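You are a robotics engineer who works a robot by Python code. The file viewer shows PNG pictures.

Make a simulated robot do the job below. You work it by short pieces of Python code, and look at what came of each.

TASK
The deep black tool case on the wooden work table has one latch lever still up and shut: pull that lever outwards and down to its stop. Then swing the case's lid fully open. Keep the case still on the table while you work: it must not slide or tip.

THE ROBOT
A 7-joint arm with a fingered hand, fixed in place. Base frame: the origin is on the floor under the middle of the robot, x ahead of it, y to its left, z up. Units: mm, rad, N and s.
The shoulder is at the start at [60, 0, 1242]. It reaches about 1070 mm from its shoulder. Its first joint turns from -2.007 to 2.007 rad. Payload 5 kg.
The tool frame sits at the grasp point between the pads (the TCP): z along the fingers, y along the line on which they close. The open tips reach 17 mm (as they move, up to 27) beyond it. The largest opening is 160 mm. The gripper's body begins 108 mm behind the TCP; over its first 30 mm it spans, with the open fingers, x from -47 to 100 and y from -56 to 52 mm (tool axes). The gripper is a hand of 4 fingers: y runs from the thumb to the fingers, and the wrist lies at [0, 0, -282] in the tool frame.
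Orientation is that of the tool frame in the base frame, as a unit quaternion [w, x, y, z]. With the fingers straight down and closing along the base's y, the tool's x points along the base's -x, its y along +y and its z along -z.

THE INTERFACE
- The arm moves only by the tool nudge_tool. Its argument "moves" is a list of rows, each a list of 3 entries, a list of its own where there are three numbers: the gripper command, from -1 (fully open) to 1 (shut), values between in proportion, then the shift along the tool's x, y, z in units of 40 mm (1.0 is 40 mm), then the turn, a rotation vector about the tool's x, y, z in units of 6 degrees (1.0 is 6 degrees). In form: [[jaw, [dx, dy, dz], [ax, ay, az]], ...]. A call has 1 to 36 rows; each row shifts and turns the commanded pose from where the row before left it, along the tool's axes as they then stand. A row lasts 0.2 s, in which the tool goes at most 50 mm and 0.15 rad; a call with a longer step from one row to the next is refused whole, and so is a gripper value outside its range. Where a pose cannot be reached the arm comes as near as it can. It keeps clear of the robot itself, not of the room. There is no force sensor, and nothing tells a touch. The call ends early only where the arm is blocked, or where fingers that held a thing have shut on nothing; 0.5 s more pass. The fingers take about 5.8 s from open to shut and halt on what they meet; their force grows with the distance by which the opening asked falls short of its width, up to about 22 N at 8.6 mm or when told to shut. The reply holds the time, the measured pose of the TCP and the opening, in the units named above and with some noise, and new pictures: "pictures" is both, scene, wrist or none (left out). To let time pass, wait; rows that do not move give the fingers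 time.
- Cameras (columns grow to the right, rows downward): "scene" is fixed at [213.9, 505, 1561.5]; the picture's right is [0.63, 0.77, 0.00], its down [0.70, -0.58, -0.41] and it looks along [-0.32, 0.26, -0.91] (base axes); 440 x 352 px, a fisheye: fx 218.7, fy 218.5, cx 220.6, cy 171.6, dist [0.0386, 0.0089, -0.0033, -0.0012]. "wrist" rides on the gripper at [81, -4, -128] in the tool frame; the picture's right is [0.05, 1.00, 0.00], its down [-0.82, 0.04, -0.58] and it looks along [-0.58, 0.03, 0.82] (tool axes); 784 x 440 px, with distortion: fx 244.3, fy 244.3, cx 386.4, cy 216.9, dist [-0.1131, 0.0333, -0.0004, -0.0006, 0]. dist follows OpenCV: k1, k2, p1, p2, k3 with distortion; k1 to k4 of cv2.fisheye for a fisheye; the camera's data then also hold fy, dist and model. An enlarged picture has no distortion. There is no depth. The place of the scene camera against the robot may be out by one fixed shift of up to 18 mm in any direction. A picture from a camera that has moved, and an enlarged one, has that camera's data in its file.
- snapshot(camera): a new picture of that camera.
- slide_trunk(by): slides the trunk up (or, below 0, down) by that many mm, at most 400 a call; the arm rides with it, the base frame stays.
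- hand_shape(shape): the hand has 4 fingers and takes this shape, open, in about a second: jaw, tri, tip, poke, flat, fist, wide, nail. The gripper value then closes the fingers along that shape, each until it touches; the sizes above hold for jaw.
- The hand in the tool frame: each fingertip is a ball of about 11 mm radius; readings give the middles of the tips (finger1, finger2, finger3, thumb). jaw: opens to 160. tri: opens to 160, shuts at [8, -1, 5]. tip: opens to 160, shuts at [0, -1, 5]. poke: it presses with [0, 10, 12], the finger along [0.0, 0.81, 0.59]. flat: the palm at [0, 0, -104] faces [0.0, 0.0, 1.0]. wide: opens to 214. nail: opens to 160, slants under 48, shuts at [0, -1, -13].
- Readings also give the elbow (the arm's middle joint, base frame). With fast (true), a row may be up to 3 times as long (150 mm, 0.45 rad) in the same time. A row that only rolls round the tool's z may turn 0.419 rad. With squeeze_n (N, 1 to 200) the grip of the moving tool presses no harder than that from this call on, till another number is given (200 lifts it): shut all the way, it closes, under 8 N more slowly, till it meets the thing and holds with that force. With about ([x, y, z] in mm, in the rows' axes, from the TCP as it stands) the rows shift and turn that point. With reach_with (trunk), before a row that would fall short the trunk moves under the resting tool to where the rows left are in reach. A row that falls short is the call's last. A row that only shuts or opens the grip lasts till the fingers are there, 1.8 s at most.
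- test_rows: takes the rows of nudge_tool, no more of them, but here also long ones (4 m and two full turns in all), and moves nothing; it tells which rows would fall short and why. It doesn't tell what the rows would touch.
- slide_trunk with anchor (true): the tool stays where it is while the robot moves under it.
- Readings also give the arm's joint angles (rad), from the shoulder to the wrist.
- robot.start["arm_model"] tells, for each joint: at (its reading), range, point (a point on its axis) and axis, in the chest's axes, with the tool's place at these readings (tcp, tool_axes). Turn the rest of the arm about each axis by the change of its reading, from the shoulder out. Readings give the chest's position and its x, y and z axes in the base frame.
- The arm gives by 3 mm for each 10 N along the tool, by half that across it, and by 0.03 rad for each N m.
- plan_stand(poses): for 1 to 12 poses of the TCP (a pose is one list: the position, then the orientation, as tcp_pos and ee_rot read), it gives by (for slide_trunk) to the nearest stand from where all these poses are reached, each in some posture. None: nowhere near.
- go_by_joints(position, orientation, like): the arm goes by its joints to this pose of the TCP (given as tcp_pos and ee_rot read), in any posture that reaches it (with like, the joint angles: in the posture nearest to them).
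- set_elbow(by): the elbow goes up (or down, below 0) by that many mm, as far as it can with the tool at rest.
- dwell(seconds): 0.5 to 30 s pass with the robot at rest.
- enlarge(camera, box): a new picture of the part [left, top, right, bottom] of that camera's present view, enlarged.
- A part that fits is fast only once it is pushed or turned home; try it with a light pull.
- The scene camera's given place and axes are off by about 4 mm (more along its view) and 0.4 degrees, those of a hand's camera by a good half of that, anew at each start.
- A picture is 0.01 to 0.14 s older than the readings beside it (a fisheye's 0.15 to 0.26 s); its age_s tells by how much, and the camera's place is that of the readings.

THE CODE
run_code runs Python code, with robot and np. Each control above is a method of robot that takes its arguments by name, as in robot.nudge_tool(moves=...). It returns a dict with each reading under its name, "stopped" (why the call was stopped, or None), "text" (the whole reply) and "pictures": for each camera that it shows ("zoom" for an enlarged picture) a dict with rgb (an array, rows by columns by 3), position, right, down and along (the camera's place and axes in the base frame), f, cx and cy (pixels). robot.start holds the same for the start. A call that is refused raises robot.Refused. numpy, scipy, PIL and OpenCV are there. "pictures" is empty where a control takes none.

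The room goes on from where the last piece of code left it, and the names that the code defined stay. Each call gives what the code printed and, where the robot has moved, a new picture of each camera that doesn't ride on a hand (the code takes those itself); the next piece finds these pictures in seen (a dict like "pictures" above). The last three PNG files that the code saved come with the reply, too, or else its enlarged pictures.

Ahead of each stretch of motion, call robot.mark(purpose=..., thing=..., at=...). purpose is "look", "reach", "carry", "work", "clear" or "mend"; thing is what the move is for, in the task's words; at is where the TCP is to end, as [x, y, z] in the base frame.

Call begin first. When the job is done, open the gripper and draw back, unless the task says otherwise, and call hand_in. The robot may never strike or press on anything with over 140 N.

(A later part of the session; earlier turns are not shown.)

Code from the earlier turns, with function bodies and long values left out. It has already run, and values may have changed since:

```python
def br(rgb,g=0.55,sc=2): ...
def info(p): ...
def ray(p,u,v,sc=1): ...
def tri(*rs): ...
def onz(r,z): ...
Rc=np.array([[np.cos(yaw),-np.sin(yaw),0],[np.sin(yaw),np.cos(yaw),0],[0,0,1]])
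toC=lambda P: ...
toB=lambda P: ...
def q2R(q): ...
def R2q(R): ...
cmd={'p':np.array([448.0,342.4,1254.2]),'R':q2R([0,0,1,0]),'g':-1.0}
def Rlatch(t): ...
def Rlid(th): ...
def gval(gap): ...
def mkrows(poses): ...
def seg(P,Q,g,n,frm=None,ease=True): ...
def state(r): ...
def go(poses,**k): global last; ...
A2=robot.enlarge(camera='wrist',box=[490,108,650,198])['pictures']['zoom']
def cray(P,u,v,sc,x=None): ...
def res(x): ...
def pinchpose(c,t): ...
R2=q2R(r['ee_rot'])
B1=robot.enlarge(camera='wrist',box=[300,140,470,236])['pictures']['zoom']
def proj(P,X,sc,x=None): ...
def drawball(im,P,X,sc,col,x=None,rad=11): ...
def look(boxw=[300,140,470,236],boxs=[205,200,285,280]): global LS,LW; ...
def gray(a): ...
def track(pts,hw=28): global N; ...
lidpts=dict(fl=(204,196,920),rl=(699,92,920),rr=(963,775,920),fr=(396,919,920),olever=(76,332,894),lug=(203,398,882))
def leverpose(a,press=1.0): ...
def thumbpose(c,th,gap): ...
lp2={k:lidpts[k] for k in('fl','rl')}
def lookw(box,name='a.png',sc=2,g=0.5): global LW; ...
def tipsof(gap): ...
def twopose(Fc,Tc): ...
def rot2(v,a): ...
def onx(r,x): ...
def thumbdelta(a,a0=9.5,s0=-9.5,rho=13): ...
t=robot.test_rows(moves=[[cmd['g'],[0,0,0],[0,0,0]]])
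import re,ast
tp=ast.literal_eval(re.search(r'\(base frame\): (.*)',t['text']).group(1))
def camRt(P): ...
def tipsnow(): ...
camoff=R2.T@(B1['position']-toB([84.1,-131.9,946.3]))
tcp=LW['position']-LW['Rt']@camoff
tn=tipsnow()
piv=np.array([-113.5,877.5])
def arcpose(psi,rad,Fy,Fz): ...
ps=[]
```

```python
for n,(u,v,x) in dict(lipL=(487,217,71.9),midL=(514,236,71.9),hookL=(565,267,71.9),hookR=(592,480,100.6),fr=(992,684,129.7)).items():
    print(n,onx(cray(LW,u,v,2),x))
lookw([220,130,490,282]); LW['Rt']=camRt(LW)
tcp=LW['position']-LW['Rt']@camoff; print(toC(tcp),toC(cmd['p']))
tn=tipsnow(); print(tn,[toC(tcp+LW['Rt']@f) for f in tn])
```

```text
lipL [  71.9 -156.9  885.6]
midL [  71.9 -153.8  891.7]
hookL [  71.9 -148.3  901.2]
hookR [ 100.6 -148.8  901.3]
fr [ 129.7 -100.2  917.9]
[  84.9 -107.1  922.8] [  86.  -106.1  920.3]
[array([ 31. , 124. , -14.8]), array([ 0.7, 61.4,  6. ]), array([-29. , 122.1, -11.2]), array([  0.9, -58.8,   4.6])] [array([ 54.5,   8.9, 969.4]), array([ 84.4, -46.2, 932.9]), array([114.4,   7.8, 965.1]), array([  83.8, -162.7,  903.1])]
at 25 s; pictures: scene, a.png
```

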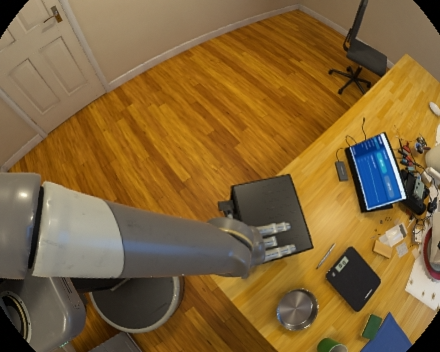

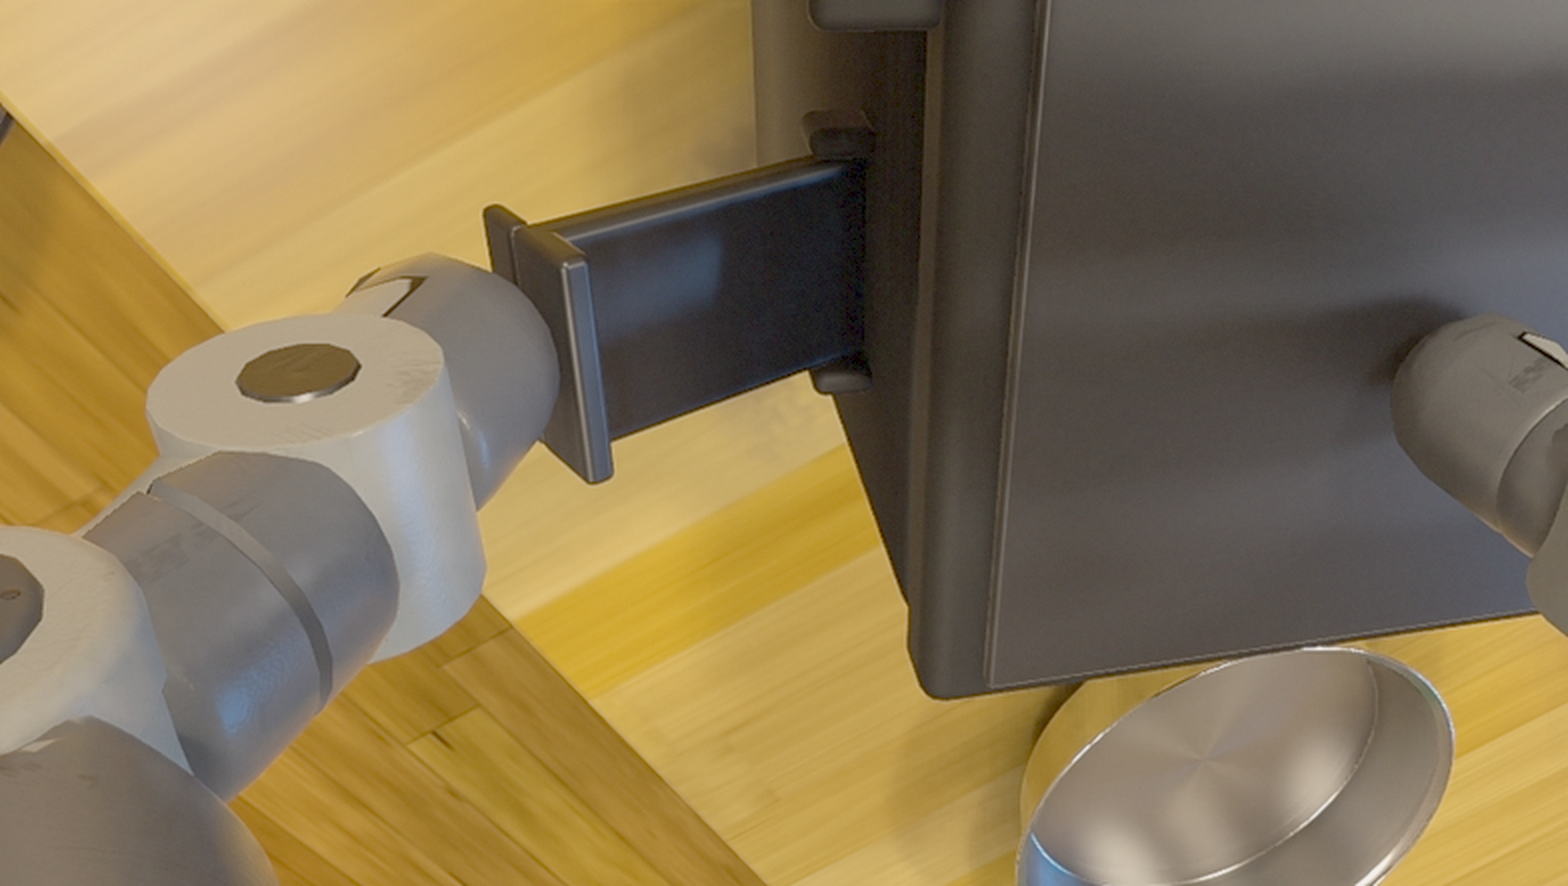

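```python
ps=[]
for psi,rad,Fy,Fz in ((68.5,52.5,-48,928),(74,52.5,-47.5,928),(79.5,52.5,-47,928),(85,52.5,-46,928)):
    T,th,gap=arcpose(psi,rad,Fy,Fz); ps.append(T); print(psi,th,gap)
robot.mark(purpose='work',thing='latch lever',at=ps[-1][0].tolist())
r=go(ps)
import time; time.sleep(0.8)
lookw([220,130,490,282]); LW['Rt']=camRt(LW); track(lp2)
br(N['rgb'],0.55,2.5).save('b.png')
```

```text
68.5 73.88906759057946 95.7303086517992
74 72.0114662257844 99.09990350132733
79.5 70.1080040982613 102.2005340714319
85 68.2669323478132 105.48969793715234
t 26.6 stopped None tcpC [  84.6 -106.9  912.7] err [-1.4 -0.2  2.5] rot err deg [-0.3 -0.1  0.2] gap 108.1
tips tool [[29.9, 124.2, -15.2], [0.1, 65.7, 6.1], [-30.2, 123.8, -14.7], [-0.2, -67.0, 4.4]]
tips C [array([ 55.1,   2.6, 973.4]), array([ 84.7, -43.8, 931.7]), array([115.2,   2.1, 972.8]), array([  84.6, -167.4,  883.4])]
q [-1.553, 0.764, -0.283, 1.904, 0.59, 0.171, -0.368] elbow [75.1, 296.2, 1496.2]
fl [-108.3  -96.8  920. ] moved [-1.  -0.8  0. ] 1.0
rl [-107.4   88.   920. ] moved [ 0.2 -0.8  0. ] 1.0
at 27 s; pictures: scene, a.png, b.png
```

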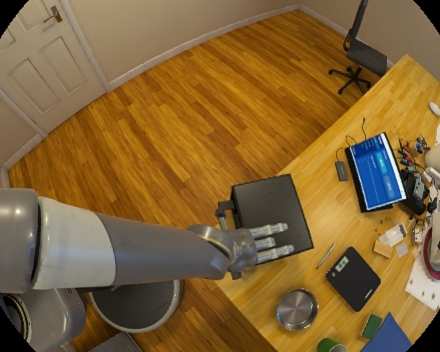

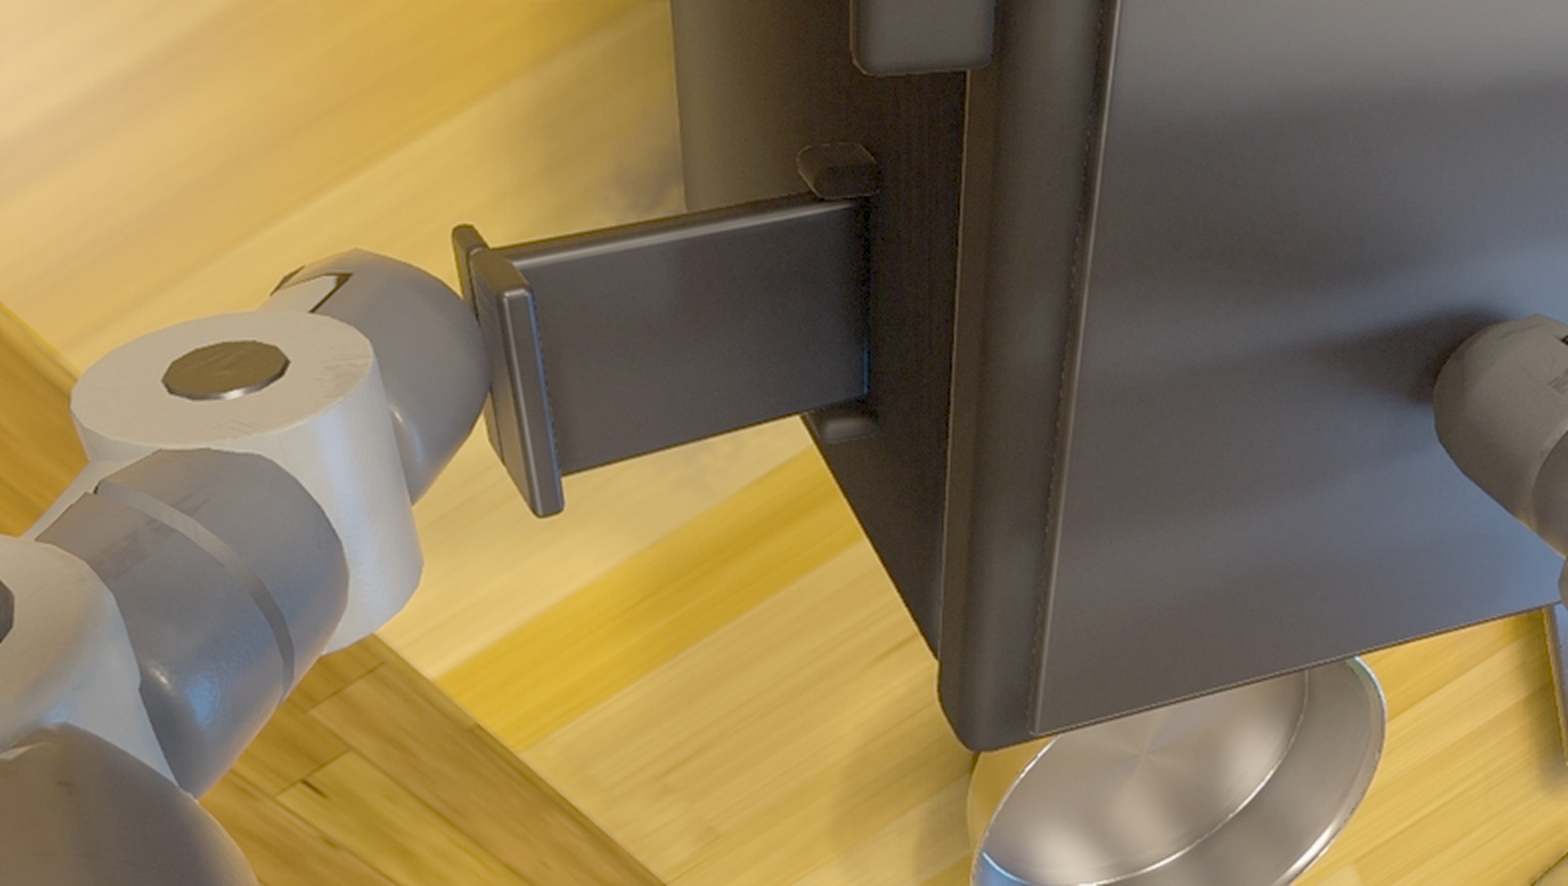

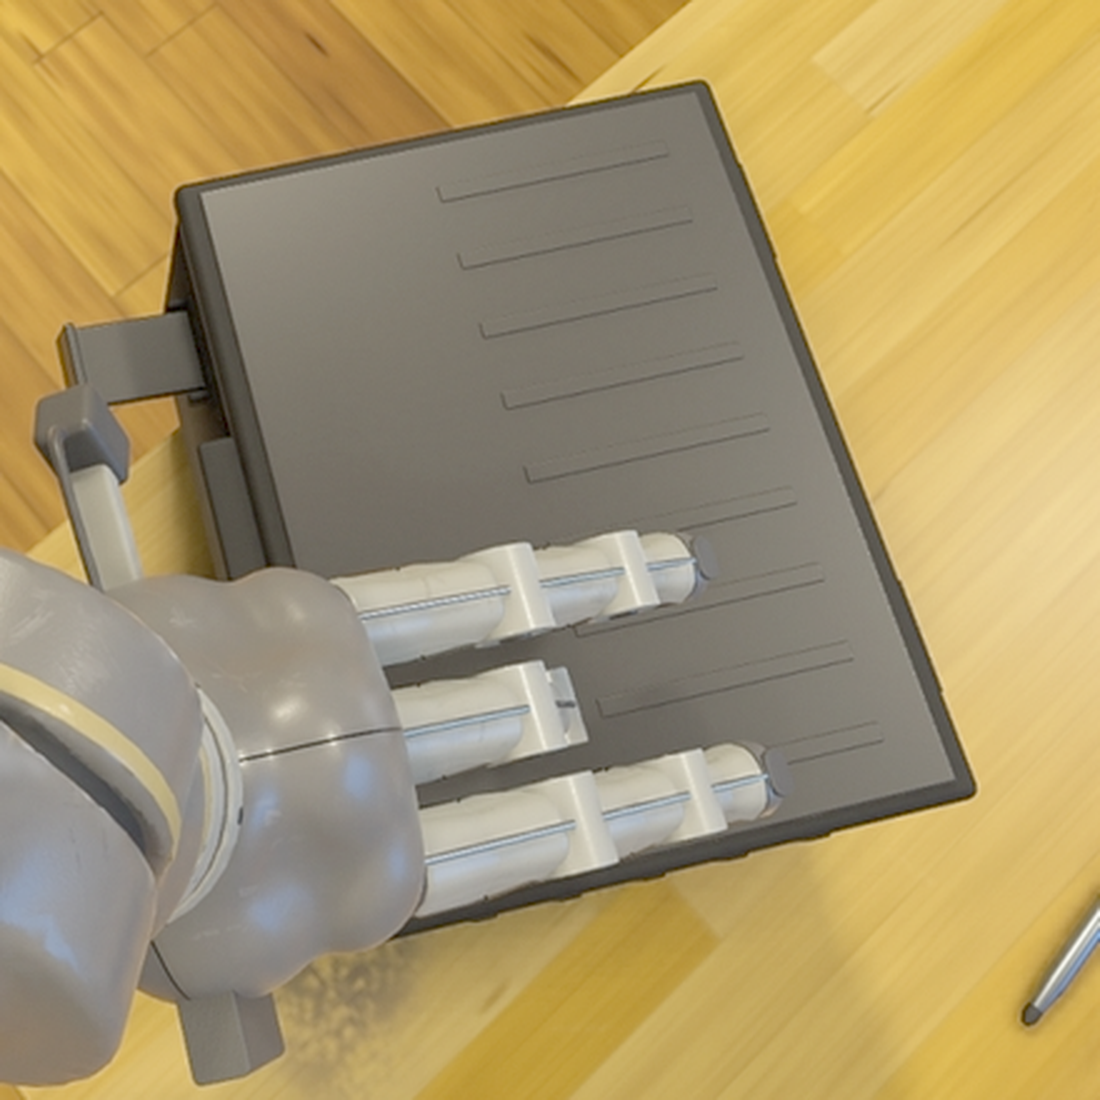

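```python
for n,(u,v,x) in dict(lipL=(454,238,71.9),midL=(471,262,71.9),hookL=(504,295,71.9),hookR=(538,514,100.6),fr=(1036,731,129.9),lugL=(816,176,68.7),lugR=(826,428,103.8)).items():
    print(n,onx(cray(LW,u,v,2),x))
track({k:lidpts[k] for k in('fl','rl','rr')})
s=robot.snapshot(camera='wrist');br(s['pictures']['wrist']['rgb'],0.6,2).save('b.png')
```

```text
lipL [  71.9 -155.8  874. ]
midL [  71.9 -154.6  881. ]
hookL [  71.9 -152.1  890.3]
hookR [ 100.6 -152.6  890.7]
fr [129.9 -97.2 918.1]
lugL [  68.7 -112.6  875.1]
lugR [ 103.8 -113.   878.2]
fl [-108.3  -96.8  920. ] moved [-1.  -0.8  0. ] 1.0
rl [-107.4   88.   920. ] moved [ 0.2 -0.8  0. ] 1.0
rr [130.6  87.  920. ] moved [ 0.5 -2.9  0. ] 1.0
at 27 s; pictures: b.png
```

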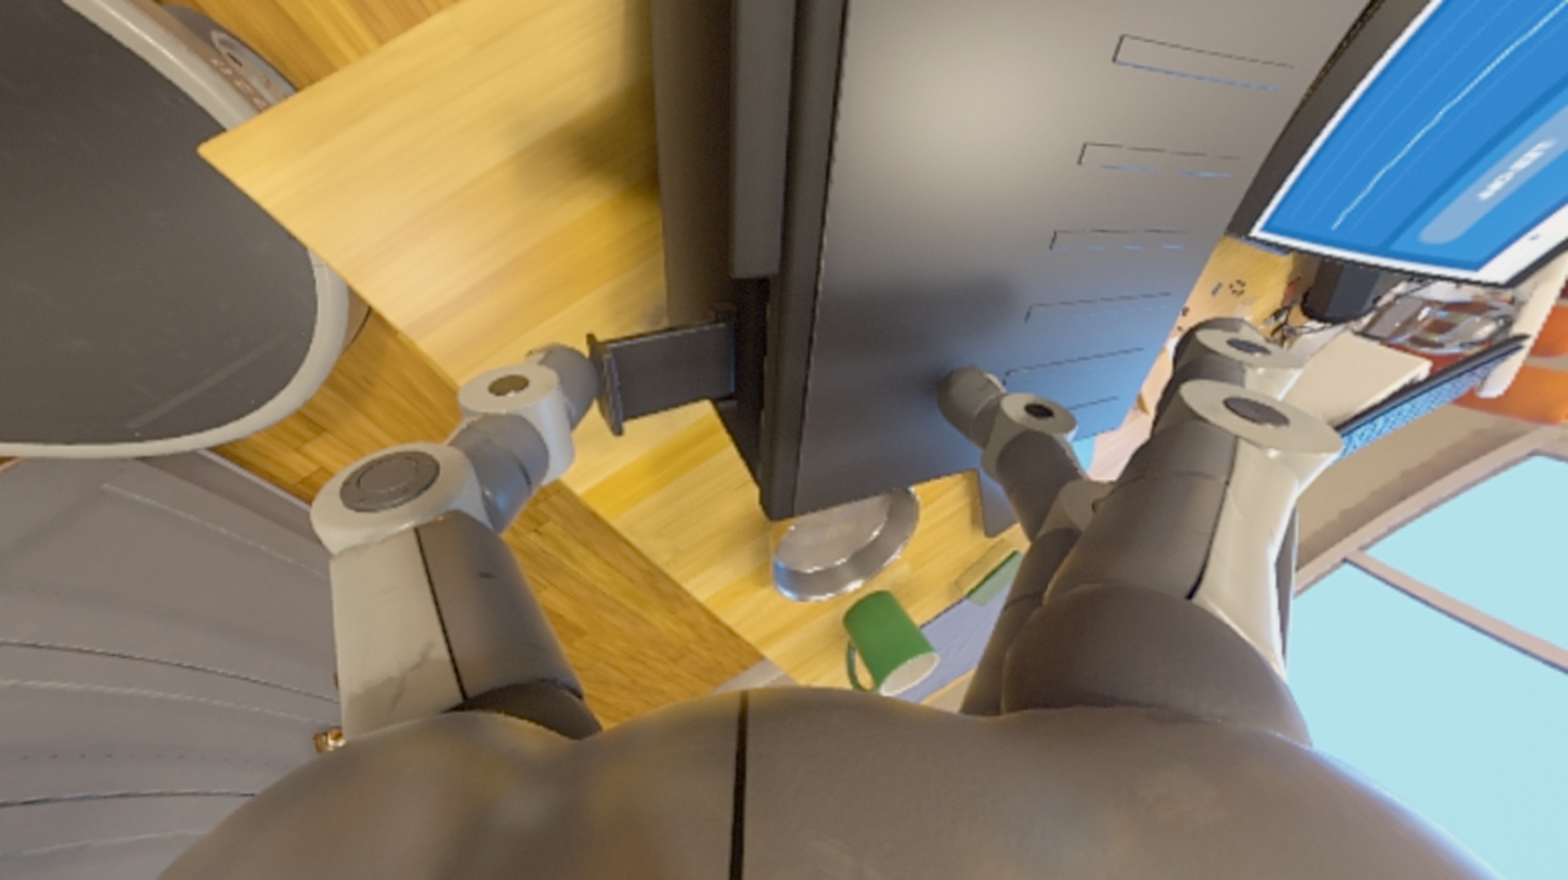

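```python
from scipy.interpolate import PchipInterpolator as PI
K=np.array([[0,86,-165.8,882.1,68.3,105.5],[2,86,-173,882.5,64,111],[5,70,-178,885,59,98],[9,32,-170,888,50,76],[12,14,-150,890,44,60],[16,10.5,-131,891,40,45]])
f=PI(K[:,0],K[:,1:]); ps=[]
for i in range(1,17):
    x,y,z,th,gap=f(i); T=thumbpose([x,y,z],th,gap); ps.append(T); print(f(i),toC(T[0]+T[1]@tipsof(gap)[0]))
H=np.array([95.5,903.]); RL=203.
def lidpt(r_,n_,phi):
    a=np.radians(phi); return H+r_*np.array([-np.cos(a),np.sin(a)])+n_*np.array([np.sin(a),np.cos(a)])
KL=np.array([[0,10.5,-6,40,45],[20,10.2,-6,40,45],[38,7.5,-9,40,36],[55,4.5,-11,42,28],[62,-6,-11,47,28],[68,-22,0,52,28],[85,-34,0,58,28],[110,-48,-3,57,28]])
fl=PI(KL[:,0],KL[:,1:])
def lidpose(phi):
    dr,n_,th,gap=fl(phi); c=lidpt(RL+dr,n_,phi); return thumbpose([10.5,c[0],c[1]],th,gap)
print(robot.test_rows(moves=mkrows(ps+[lidpose(a) for a in np.arange(0,111,10)]))['text'])
```

```text
[  86.  -169.9  882.2   66.   109.6] [ 86.  -48.2 934.5]
[  86.  -173.   882.5   64.   111. ] [ 86.  -52.  939.6]
[  83.3 -175.3  883.1   62.3  108.7] [ 83.3 -58.1 942.8]
[  77.1 -177.2  884.1   60.7  103.5] [ 77.1 -66.2 944.4]
[  70. -178.  885.   59.   98.] [ 70.  -73.6 945.8]
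[  61.6 -177.3  885.8   56.9   92.9] [ 61.6 -79.5 947.5]
[  51.3 -175.6  886.5   54.6   87.3] [ 51.3 -84.8 948.9]
[  40.8 -173.   887.3   52.2   81.6] [ 40.8 -89.5 949.9]
[  32. -170.  888.   50.   76.] [ 32.  -93.2 950.2]
[  24.5 -164.7  888.7   47.8   70.4] [ 24.5 -94.4 950.1]
[  17.8 -157.   889.5   45.7   64.9] [ 17.8 -93.  949.5]
[  14. -150.  890.   44.   60.] [ 14.  -91.3 948.4]
[  12.6 -144.6  890.4   42.7   55.7] [ 12.6 -90.1 946.9]
[  11.5 -139.5  890.7   41.5   51.7] [ 11.5 -88.9 945.3]
[  10.7 -135.   890.9   40.6   48.1] [ 10.7 -87.5 943.6]
[  10.5 -131.   891.    40.    45. ] [ 10.5 -86.1 941.8]
every row is in reach
fingertips at the last pose, as now bent (base frame): [[308.0, 967.0, 1148.0], [318.0, 920.0, 1098.0], [362.0, 940.0, 1147.0], [267.0, 820.0, 1028.0]]
at 27 s; pictures: scene
```

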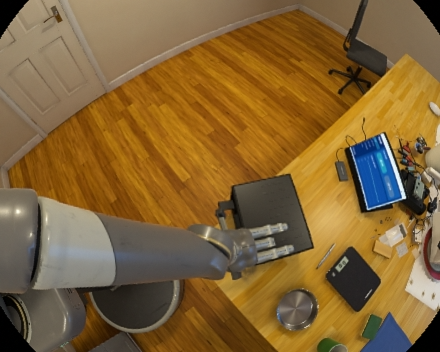

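```python
K=np.array([[0,86,-165.8,882.1,68.3,105.5],[3,85,-175,883,63,111],[6,70,-178,885,58.5,98],[10,32,-170,888,50,76],[13,14,-150,890,44,60],[17,10.5,-131,891,40,45]])
f=PI(K[:,0],K[:,1:]); ps=[]
for i in range(1,18):
    x,y,z,th,gap=f(i); ps.append(thumbpose([x,y,z],th,gap))
robot.mark(purpose='reach',thing="case's lid",at=lidpose(0)[0].tolist())
r=go(ps)
s=robot.snapshot(camera='wrist');br(s['pictures']['wrist']['rgb'],0.6,2).save('c.png')
lookw([240,40,490,260],sc=2.5,g=0.45); LW['Rt']=camRt(LW); info({k:v for k,v in LW.items() if k!='Rt'}); track(lidpts)
br(N['rgb'],0.55,2.5).save('b.png')
```

```text
t 30.5 stopped None tcpC [  10.5 -112.5  919.8] err [ 0.  -0.7 -0.8] rot err deg [ 0.2 -0.1  0.2] gap 38.4
tips tool [[30.0, 123.1, -13.2], [-0.3, 24.8, 4.9], [-29.9, 121.1, -12.8], [-0.2, -30.7, 3.4]]
tips C [array([ -19. ,  -43.1, 1022.4]), array([ 10.9, -92.8, 935.6]), array([  40.9,  -44.3, 1020.5]), array([  10.6, -129.7,  894.1])]
q [-1.494, 0.817, 0.063, 2.119, 0.787, -0.826, 0.023] elbow [80.9, 308.8, 1480.3]
{'position': [48.1, 567.6, 999.2], 'right': [0.2487, 0.5965, 0.763], 'down': [0.5382, -0.7401, 0.4032], 'along': [0.8053, 0.3104, -0.5051], 'f': 456.5, 'cx': 436.3, 'cy': 359.1, 'age_s': 0.032, 'cam': 'w'} (443, 784, 3)
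fl [-108.3  -96.8  920. ] moved [-1.  -0.8  0. ] 0.99
rl [-107.4   88.   920. ] moved [ 0.2 -0.8  0. ] 1.0
rr [130.6  87.  920. ] moved [ 0.5 -2.9  0. ] 1.0
fr [130.8 -97.6 920. ] moved [-1.2 -2.8  0. ] 0.95
olever [ -77.3 -150.3  894. ] moved [-1.8 -1.1  0. ] 0.98
lug [ -46.8 -110.5  882. ] moved [  9.1 -12.2   0. ] 0.55
at 31 s; pictures: scene, c.png, a.png, b.png
```

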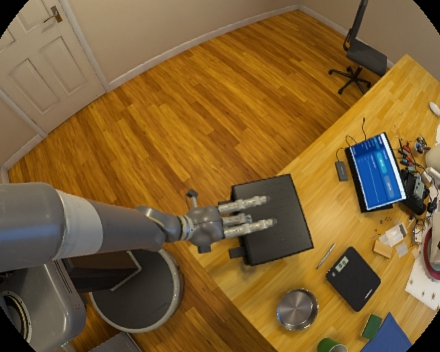

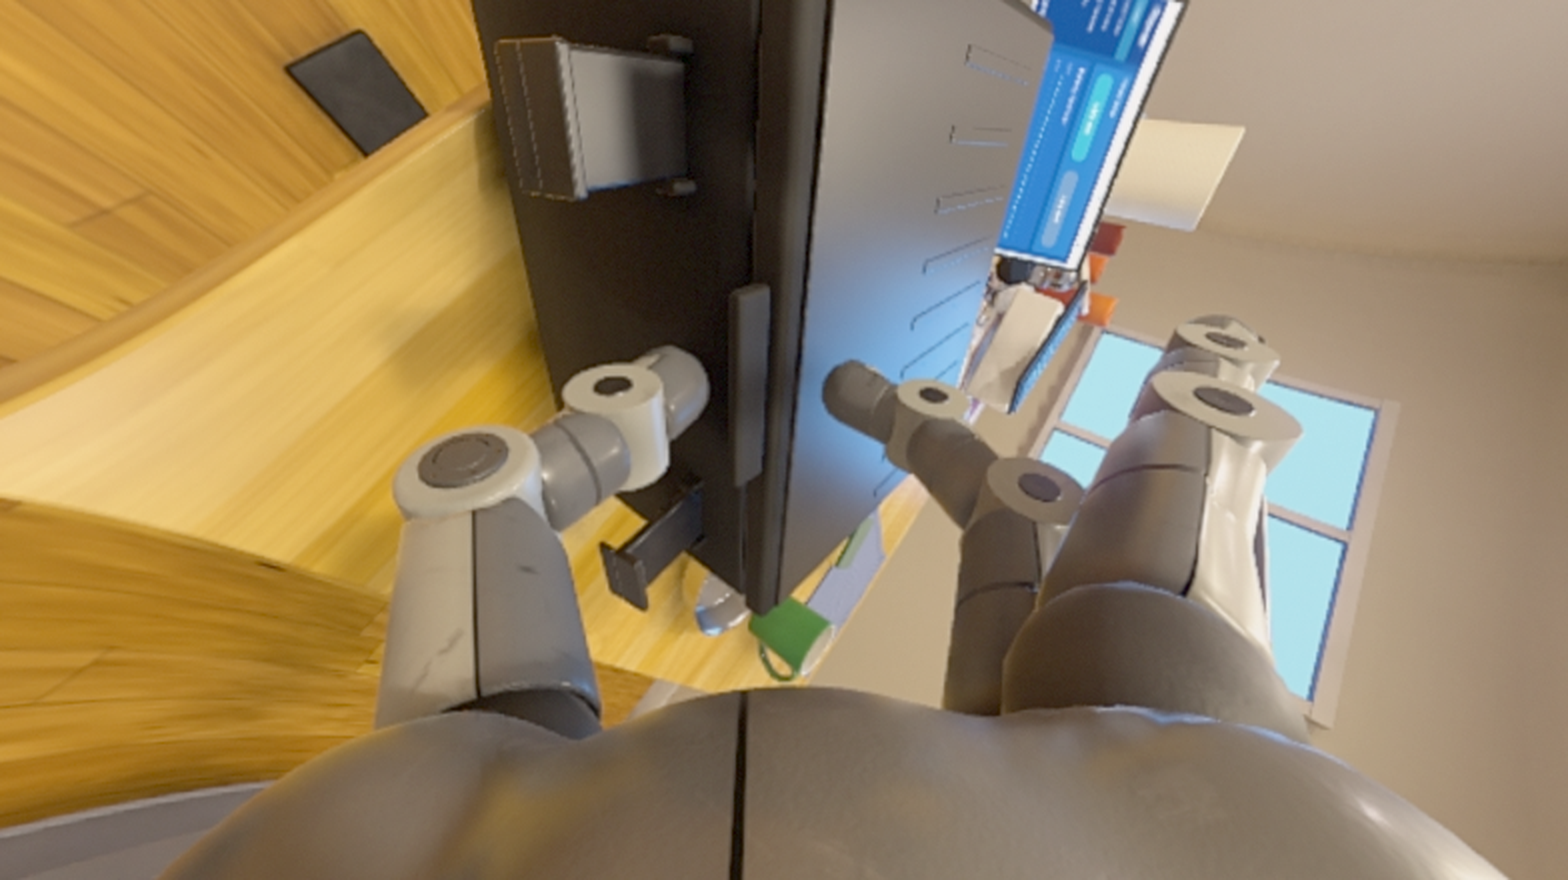

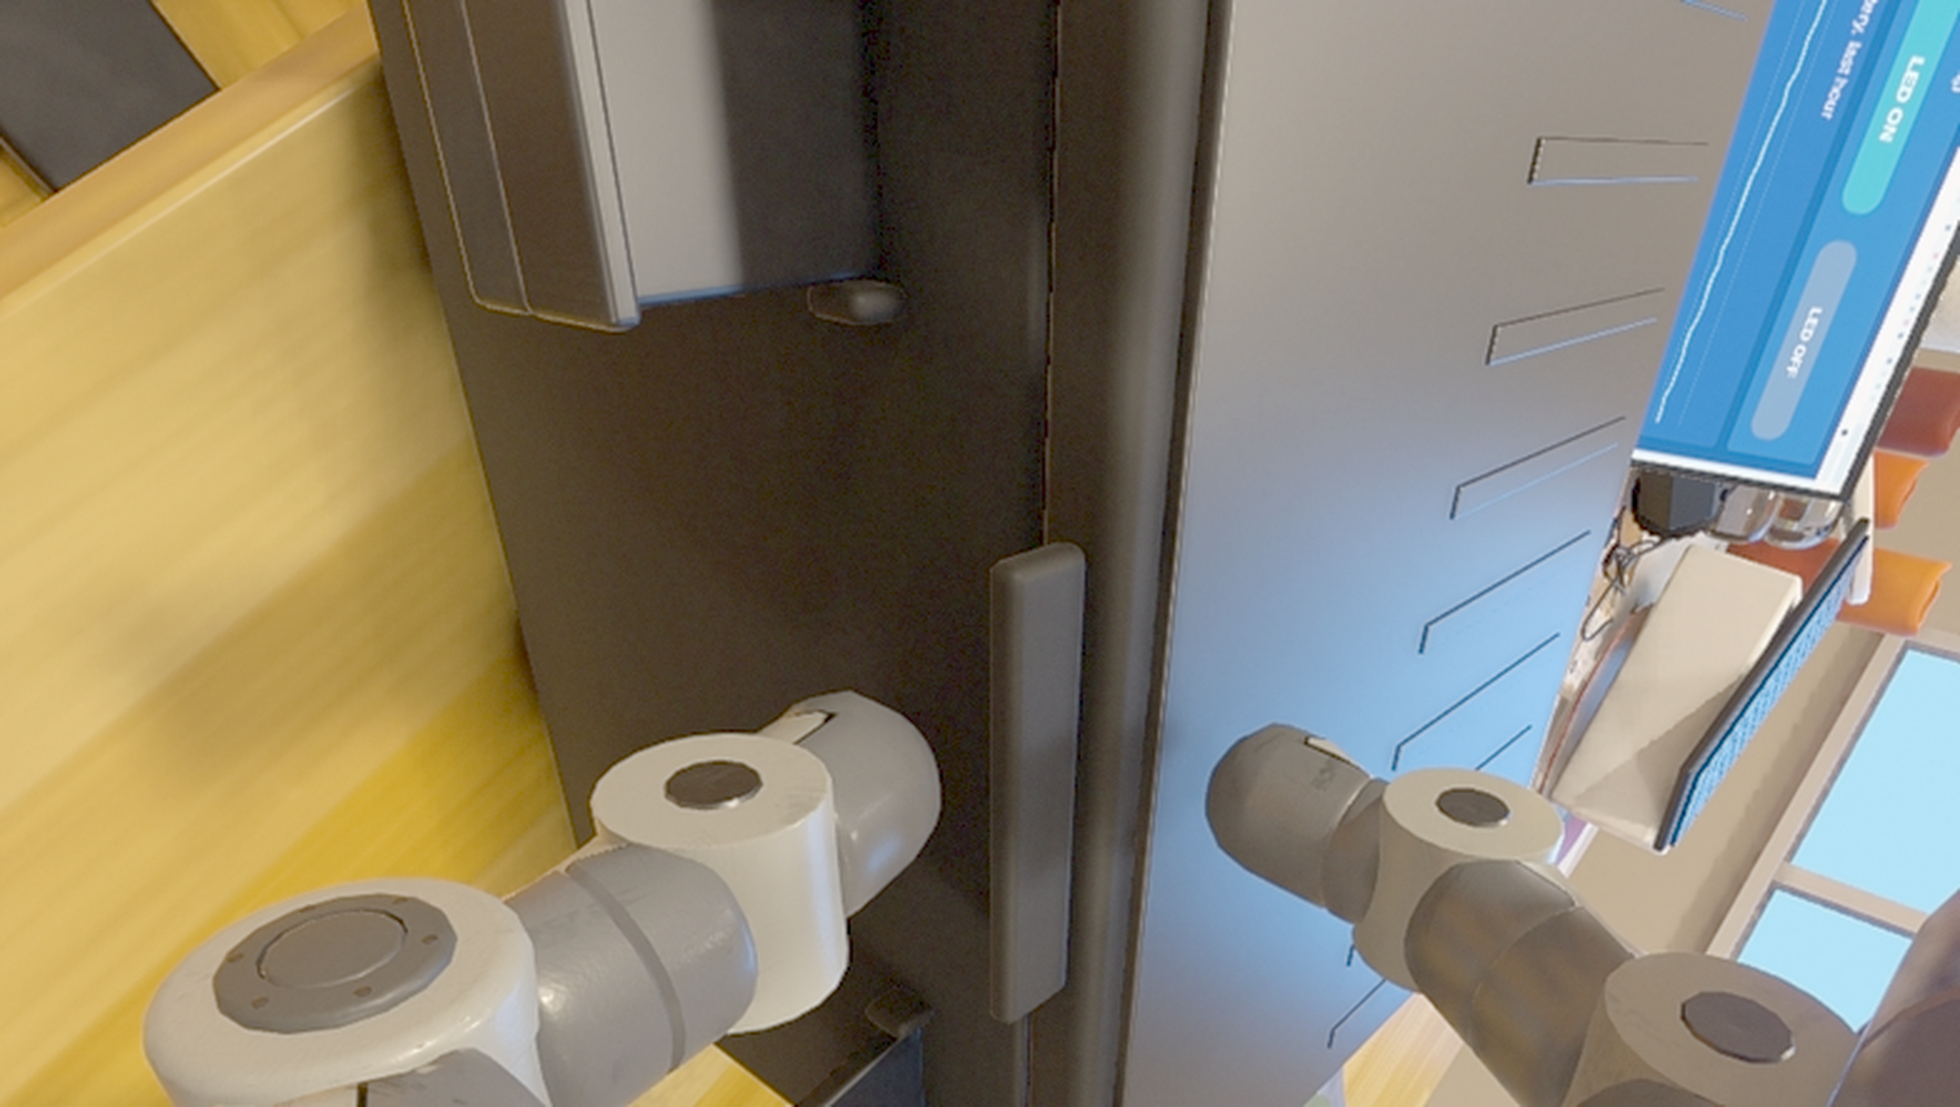

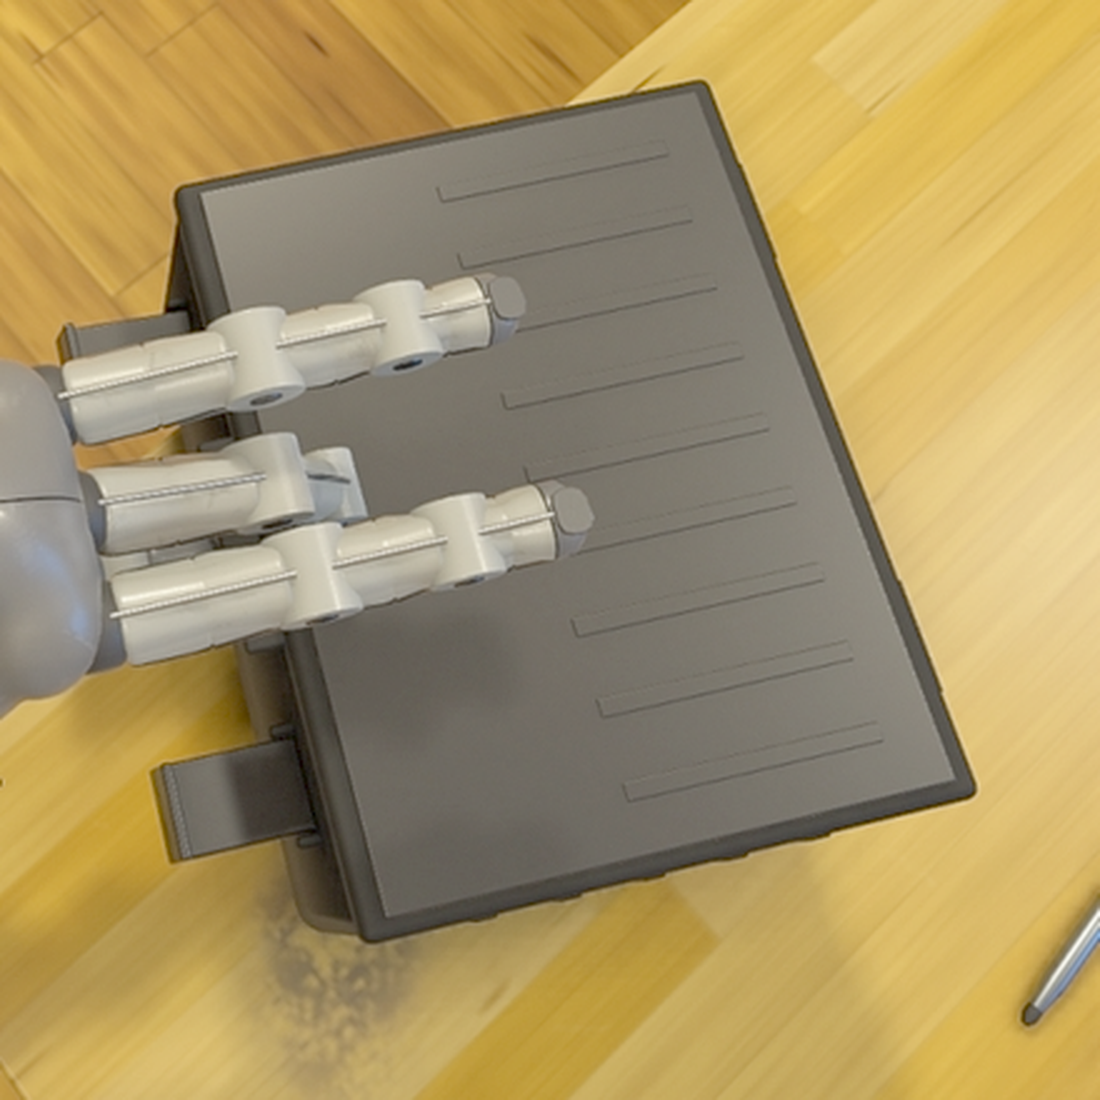

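```python
def now():
    tcp=LW['position']-LW['Rt']@camoff; tn=tipsnow()
    print('tcp err',Rc.T@(tcp-cmd['p']),'tips',tn[1],tn[3],'finger',toC(tcp+LW['Rt']@tn[1]),'thumb',toC(tcp+LW['Rt']@tn[3]))
now()
for n,(u,v,x) in dict(olip=(480,305,-51.2),omid=(528,314,-51.2),ohook=(620,324,-51.2),tabLtop=(1012,574,-23.5),tabLbot=(992,572,-23.5),tabLin=(1080,552,-23.5),tabRtop=(1010,1020,44.8),tabRbot=(992,1008,44.8),tabRin=(1062,985,44.8)).items():
    print(n,onx(cray(LW,u,v,2.5),x))
def ony(r,y):
    o,d=r; o=toC(o); d=Rc.T@d; return o+d*(y-o[1])/d[1]
print('seam',ony(cray(LW,1046,480,2.5),-107),'wall foot',toC(onz(cray(LW,510,580,2.5),746)))
LT=LW
lookw([285,232,375,312],name='a.png',sc=2,g=0.45); LW['Rt']=camRt(LW)
S2=robot.enlarge(camera='scene',box=[224,235,260,271])['pictures']['zoom'];S2['cam']='s'; br(S2['rgb'],0.5,2).save('b.png')
```

```text
tcp err [-0.  -0.3 -0.6] tips [ 0.5 28.8  5.7] [ -0.2 -32.1   3.1] finger [ 10.1 -89.2 938.4] thumb [  10.6 -130.4  893.5]
olip [ -51.2 -158.2  884. ]
omid [ -51.2 -157.2  890.5]
ohook [ -51.2 -153.4  899. ]
tabLtop [ -23.5 -117.5  912.1]
tabLbot [ -23.5 -118.7  910.1]
tabLin [ -23.5 -105.9  912.6]
tabRtop [  44.8 -117.9  912.4]
tabRbot [  44.8 -117.7  908.5]
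tabRin [  44.8 -106.4  912.7]
seam [ -31.3 -107.   907.8] wall foot [  25.4 -102.5  746. ]
at 31 s; pictures: scene, a.png, b.png
```

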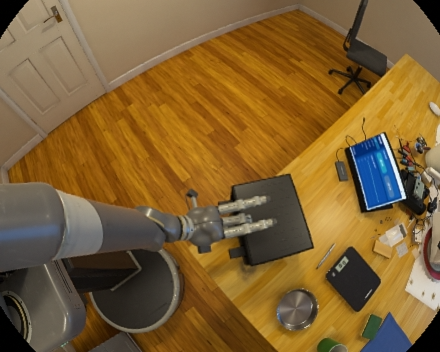

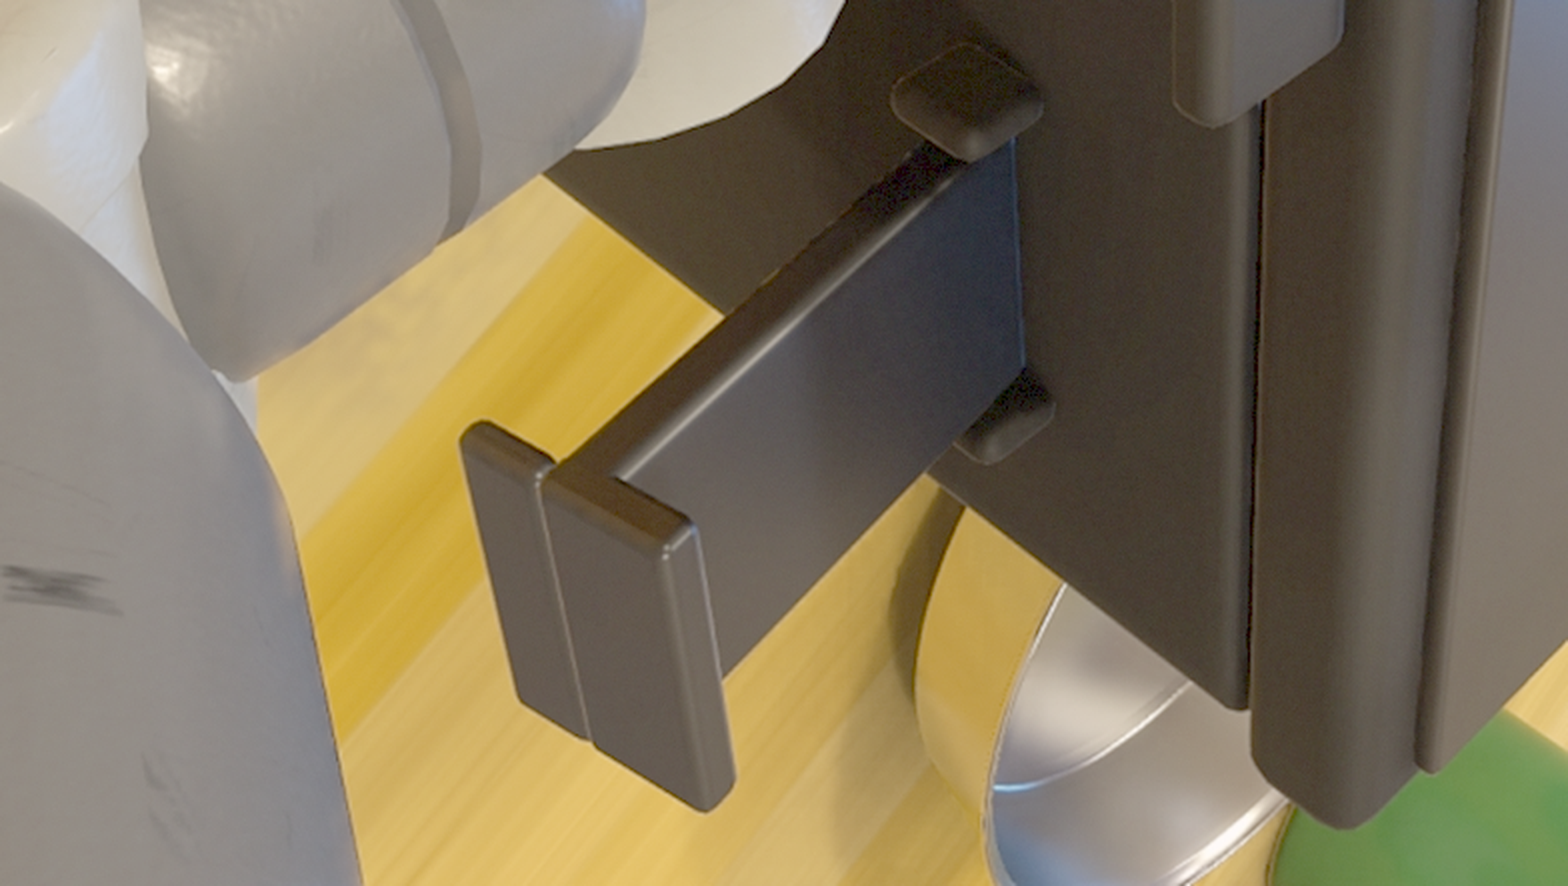

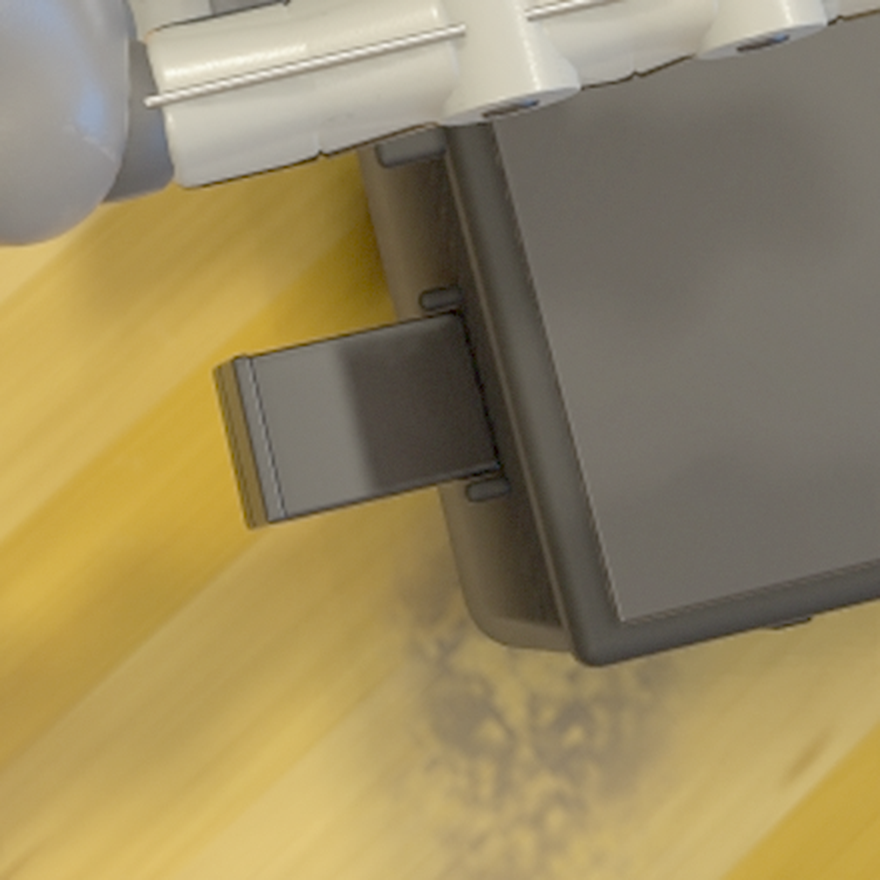

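```python
def ang(P,a,b,x,sc):
    A=onx(cray(P,*a,sc),x);B=onx(cray(P,*b,sc),x); d=B-A; print(A,B,'len',round(np.linalg.norm(d),1),'angle from vertical',round(np.degrees(np.arctan2(-d[1],d[2])),1))
print('pulled lever plate edge'); ang(LW,(955,168),(622,478),71.8,2)
print('pulled lever head'); ang(LW,(464,440),(665,555),71.8,2)
print('other lever plate edge'); ang(A2,(826,451),(1133,261),-49.8,2)
print('other lever plate far edge'); ang(A2,(1015,488),(1303,330),-79.4,2)
print('other lever head'); ang(A2,(1143,150),(1180,305),-50.4,2)
print('pulled far edge'); ang(LW,(1022,372),(724,680),101,2)
for a,b in (((665,555),(234,359)),((708,808),(267,521)),((464,440),(214,369))): 
    X,e=tri(cray(LW,*a,2),cray(S2,*b,2)); print(toC(X),e)
for n,(u,v,x) in dict(lidbot=(1252,760,132),bodytop=(1240,708,128),plate=(1436,772,129.8)).items(): print(n,onx(cray(LW,u,v,2),x))
print(toC(onz(cray(S2,382,163,2),911)),toC(onz(cray(S2,470,250,2),910)),toC(onz(cray(S2,566,600,2),910)))
```

```text
pulled lever plate edge
[  71.8 -114.3  880.7] [  71.8 -150.7  887.1] len 36.9 angle from vertical 79.9
pulled lever head
[  71.8 -155.9  876.3] [  71.8 -152.7  894.6] len 18.6 angle from vertical -9.7
other lever plate edge
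[ -49.8 -112.6  879.7] [ -49.8 -150.3  886.4] len 38.3 angle from vertical 80.1
other lever plate far edge
[ -79.4 -106.8  879. ] [ -79.4 -140.5  884.7] len 34.2 angle from vertical 80.4
other lever head
[ -50.4 -155.2  875.7] [ -50.4 -151.8  893.8] len 18.5 angle from vertical -10.6
pulled far edge
[ 101.  -107.8  879.7] [ 101.  -144.9  885.9] len 37.6 angle from vertical 80.5
[  70.8 -154.2  895.6] [0.9, 0.9]
[  99.5 -154.6  895. ] [1.3, 1.3]
[  70.7 -157.4  877.5] [1.0, 1.0]
lidbot [ 132.  -107.1  906.7]
bodytop [ 128.  -105.9  904.1]
plate [129.8 -98.3 920.6]
[  44.4 -120.3  911. ] [  63.1 -108.2  910. ] [ 124.7 -107.4  910. ]
at 31 s; pictures: none, as the robot has not moved
```

```python
tn=np.mean([tipsnow() for _ in range(2)],0); TT=np.array([0,tn[3][1],3.8]); print(tn)
H=np.array([95.5,906.8]); RL=203.
def tpose(c,th):
    R=Rlid(th); return toB([10.5,c[0],c[1]])-R@TT,R,cmd['g']
KL=np.array([[0,11.8,-11,40],[7,11.3,-11,40],[16,5,-11,40],[45,-1.5,-11,42],[60,-20,-3,47],[75,-36,-2,52],[90,-46,-4,57],[105,-56,-8,58],[120,-66,-4,52]])
fl=PI(KL[:,0],KL[:,1:])
def lidpose(phi):
    dr,n_,th=fl(phi); return tpose(lidpt(RL+dr,n_,phi),th)
ps=[tpose([-126,892.5],40),tpose([-121.5,892.5],40),tpose([-119.5,893.2],40)]+[lidpose(a) for a in (0.3,1.5,3.2,5.3,7.8,10.6,13.7,17,20.5,24,27,29,30)]
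robot.mark(purpose='work',thing="case's lid",at=lidpose(105)[0].tolist())
r=go(ps)
s=robot.snapshot(camera='wrist');br(s['pictures']['wrist']['rgb'],0.6,2).save('a.png')
track(dict(olever=lidpts['olever'],lugL=(178,308,882),lugR=(316,843,882)),hw=16)
br(N['rgb'],0.55,2.5).save('b.png')
```

```text
[[ 30.7 123.  -12.8]
 [  0.5  28.8   5.7]
 [-29.6 123.2 -12.6]
 [ -0.2 -32.1   3.1]]
t 34.3 stopped None tcpC [  10.   -69.3 1026.7] err [-0.5  0.2  0.1] rot err deg [-0.1  0.   0.1] gap 44.1
tips tool [[30.1, 122.0, -12.9], [-0.2, 32.9, 5.8], [-29.6, 124.9, -15.2], [-0.5, -35.8, 3.3]]
tips C [array([ -19.8,    0. , 1128. ]), array([  10.3,  -43.5, 1048. ]), array([  39.9,    0.1, 1131.6]), array([ 10.4, -90. , 997.3])]
q [-1.536, 0.599, -0.028, 2.061, 0.881, -0.518, -0.276] elbow [70.4, 248.3, 1539.3]
olever [ -77.3 -150.3  894. ] moved [ 5.5 -7.4  0. ] 0.8
lugL [ -81.3 -111.2  882. ] moved [ 6.8 -9.2  0. ] 0.84
lugR [ 104.5 -111.   882. ] moved [  9.1 -14.3   0. ] 0.67
at 34 s; pictures: scene, a.png, b.png
```

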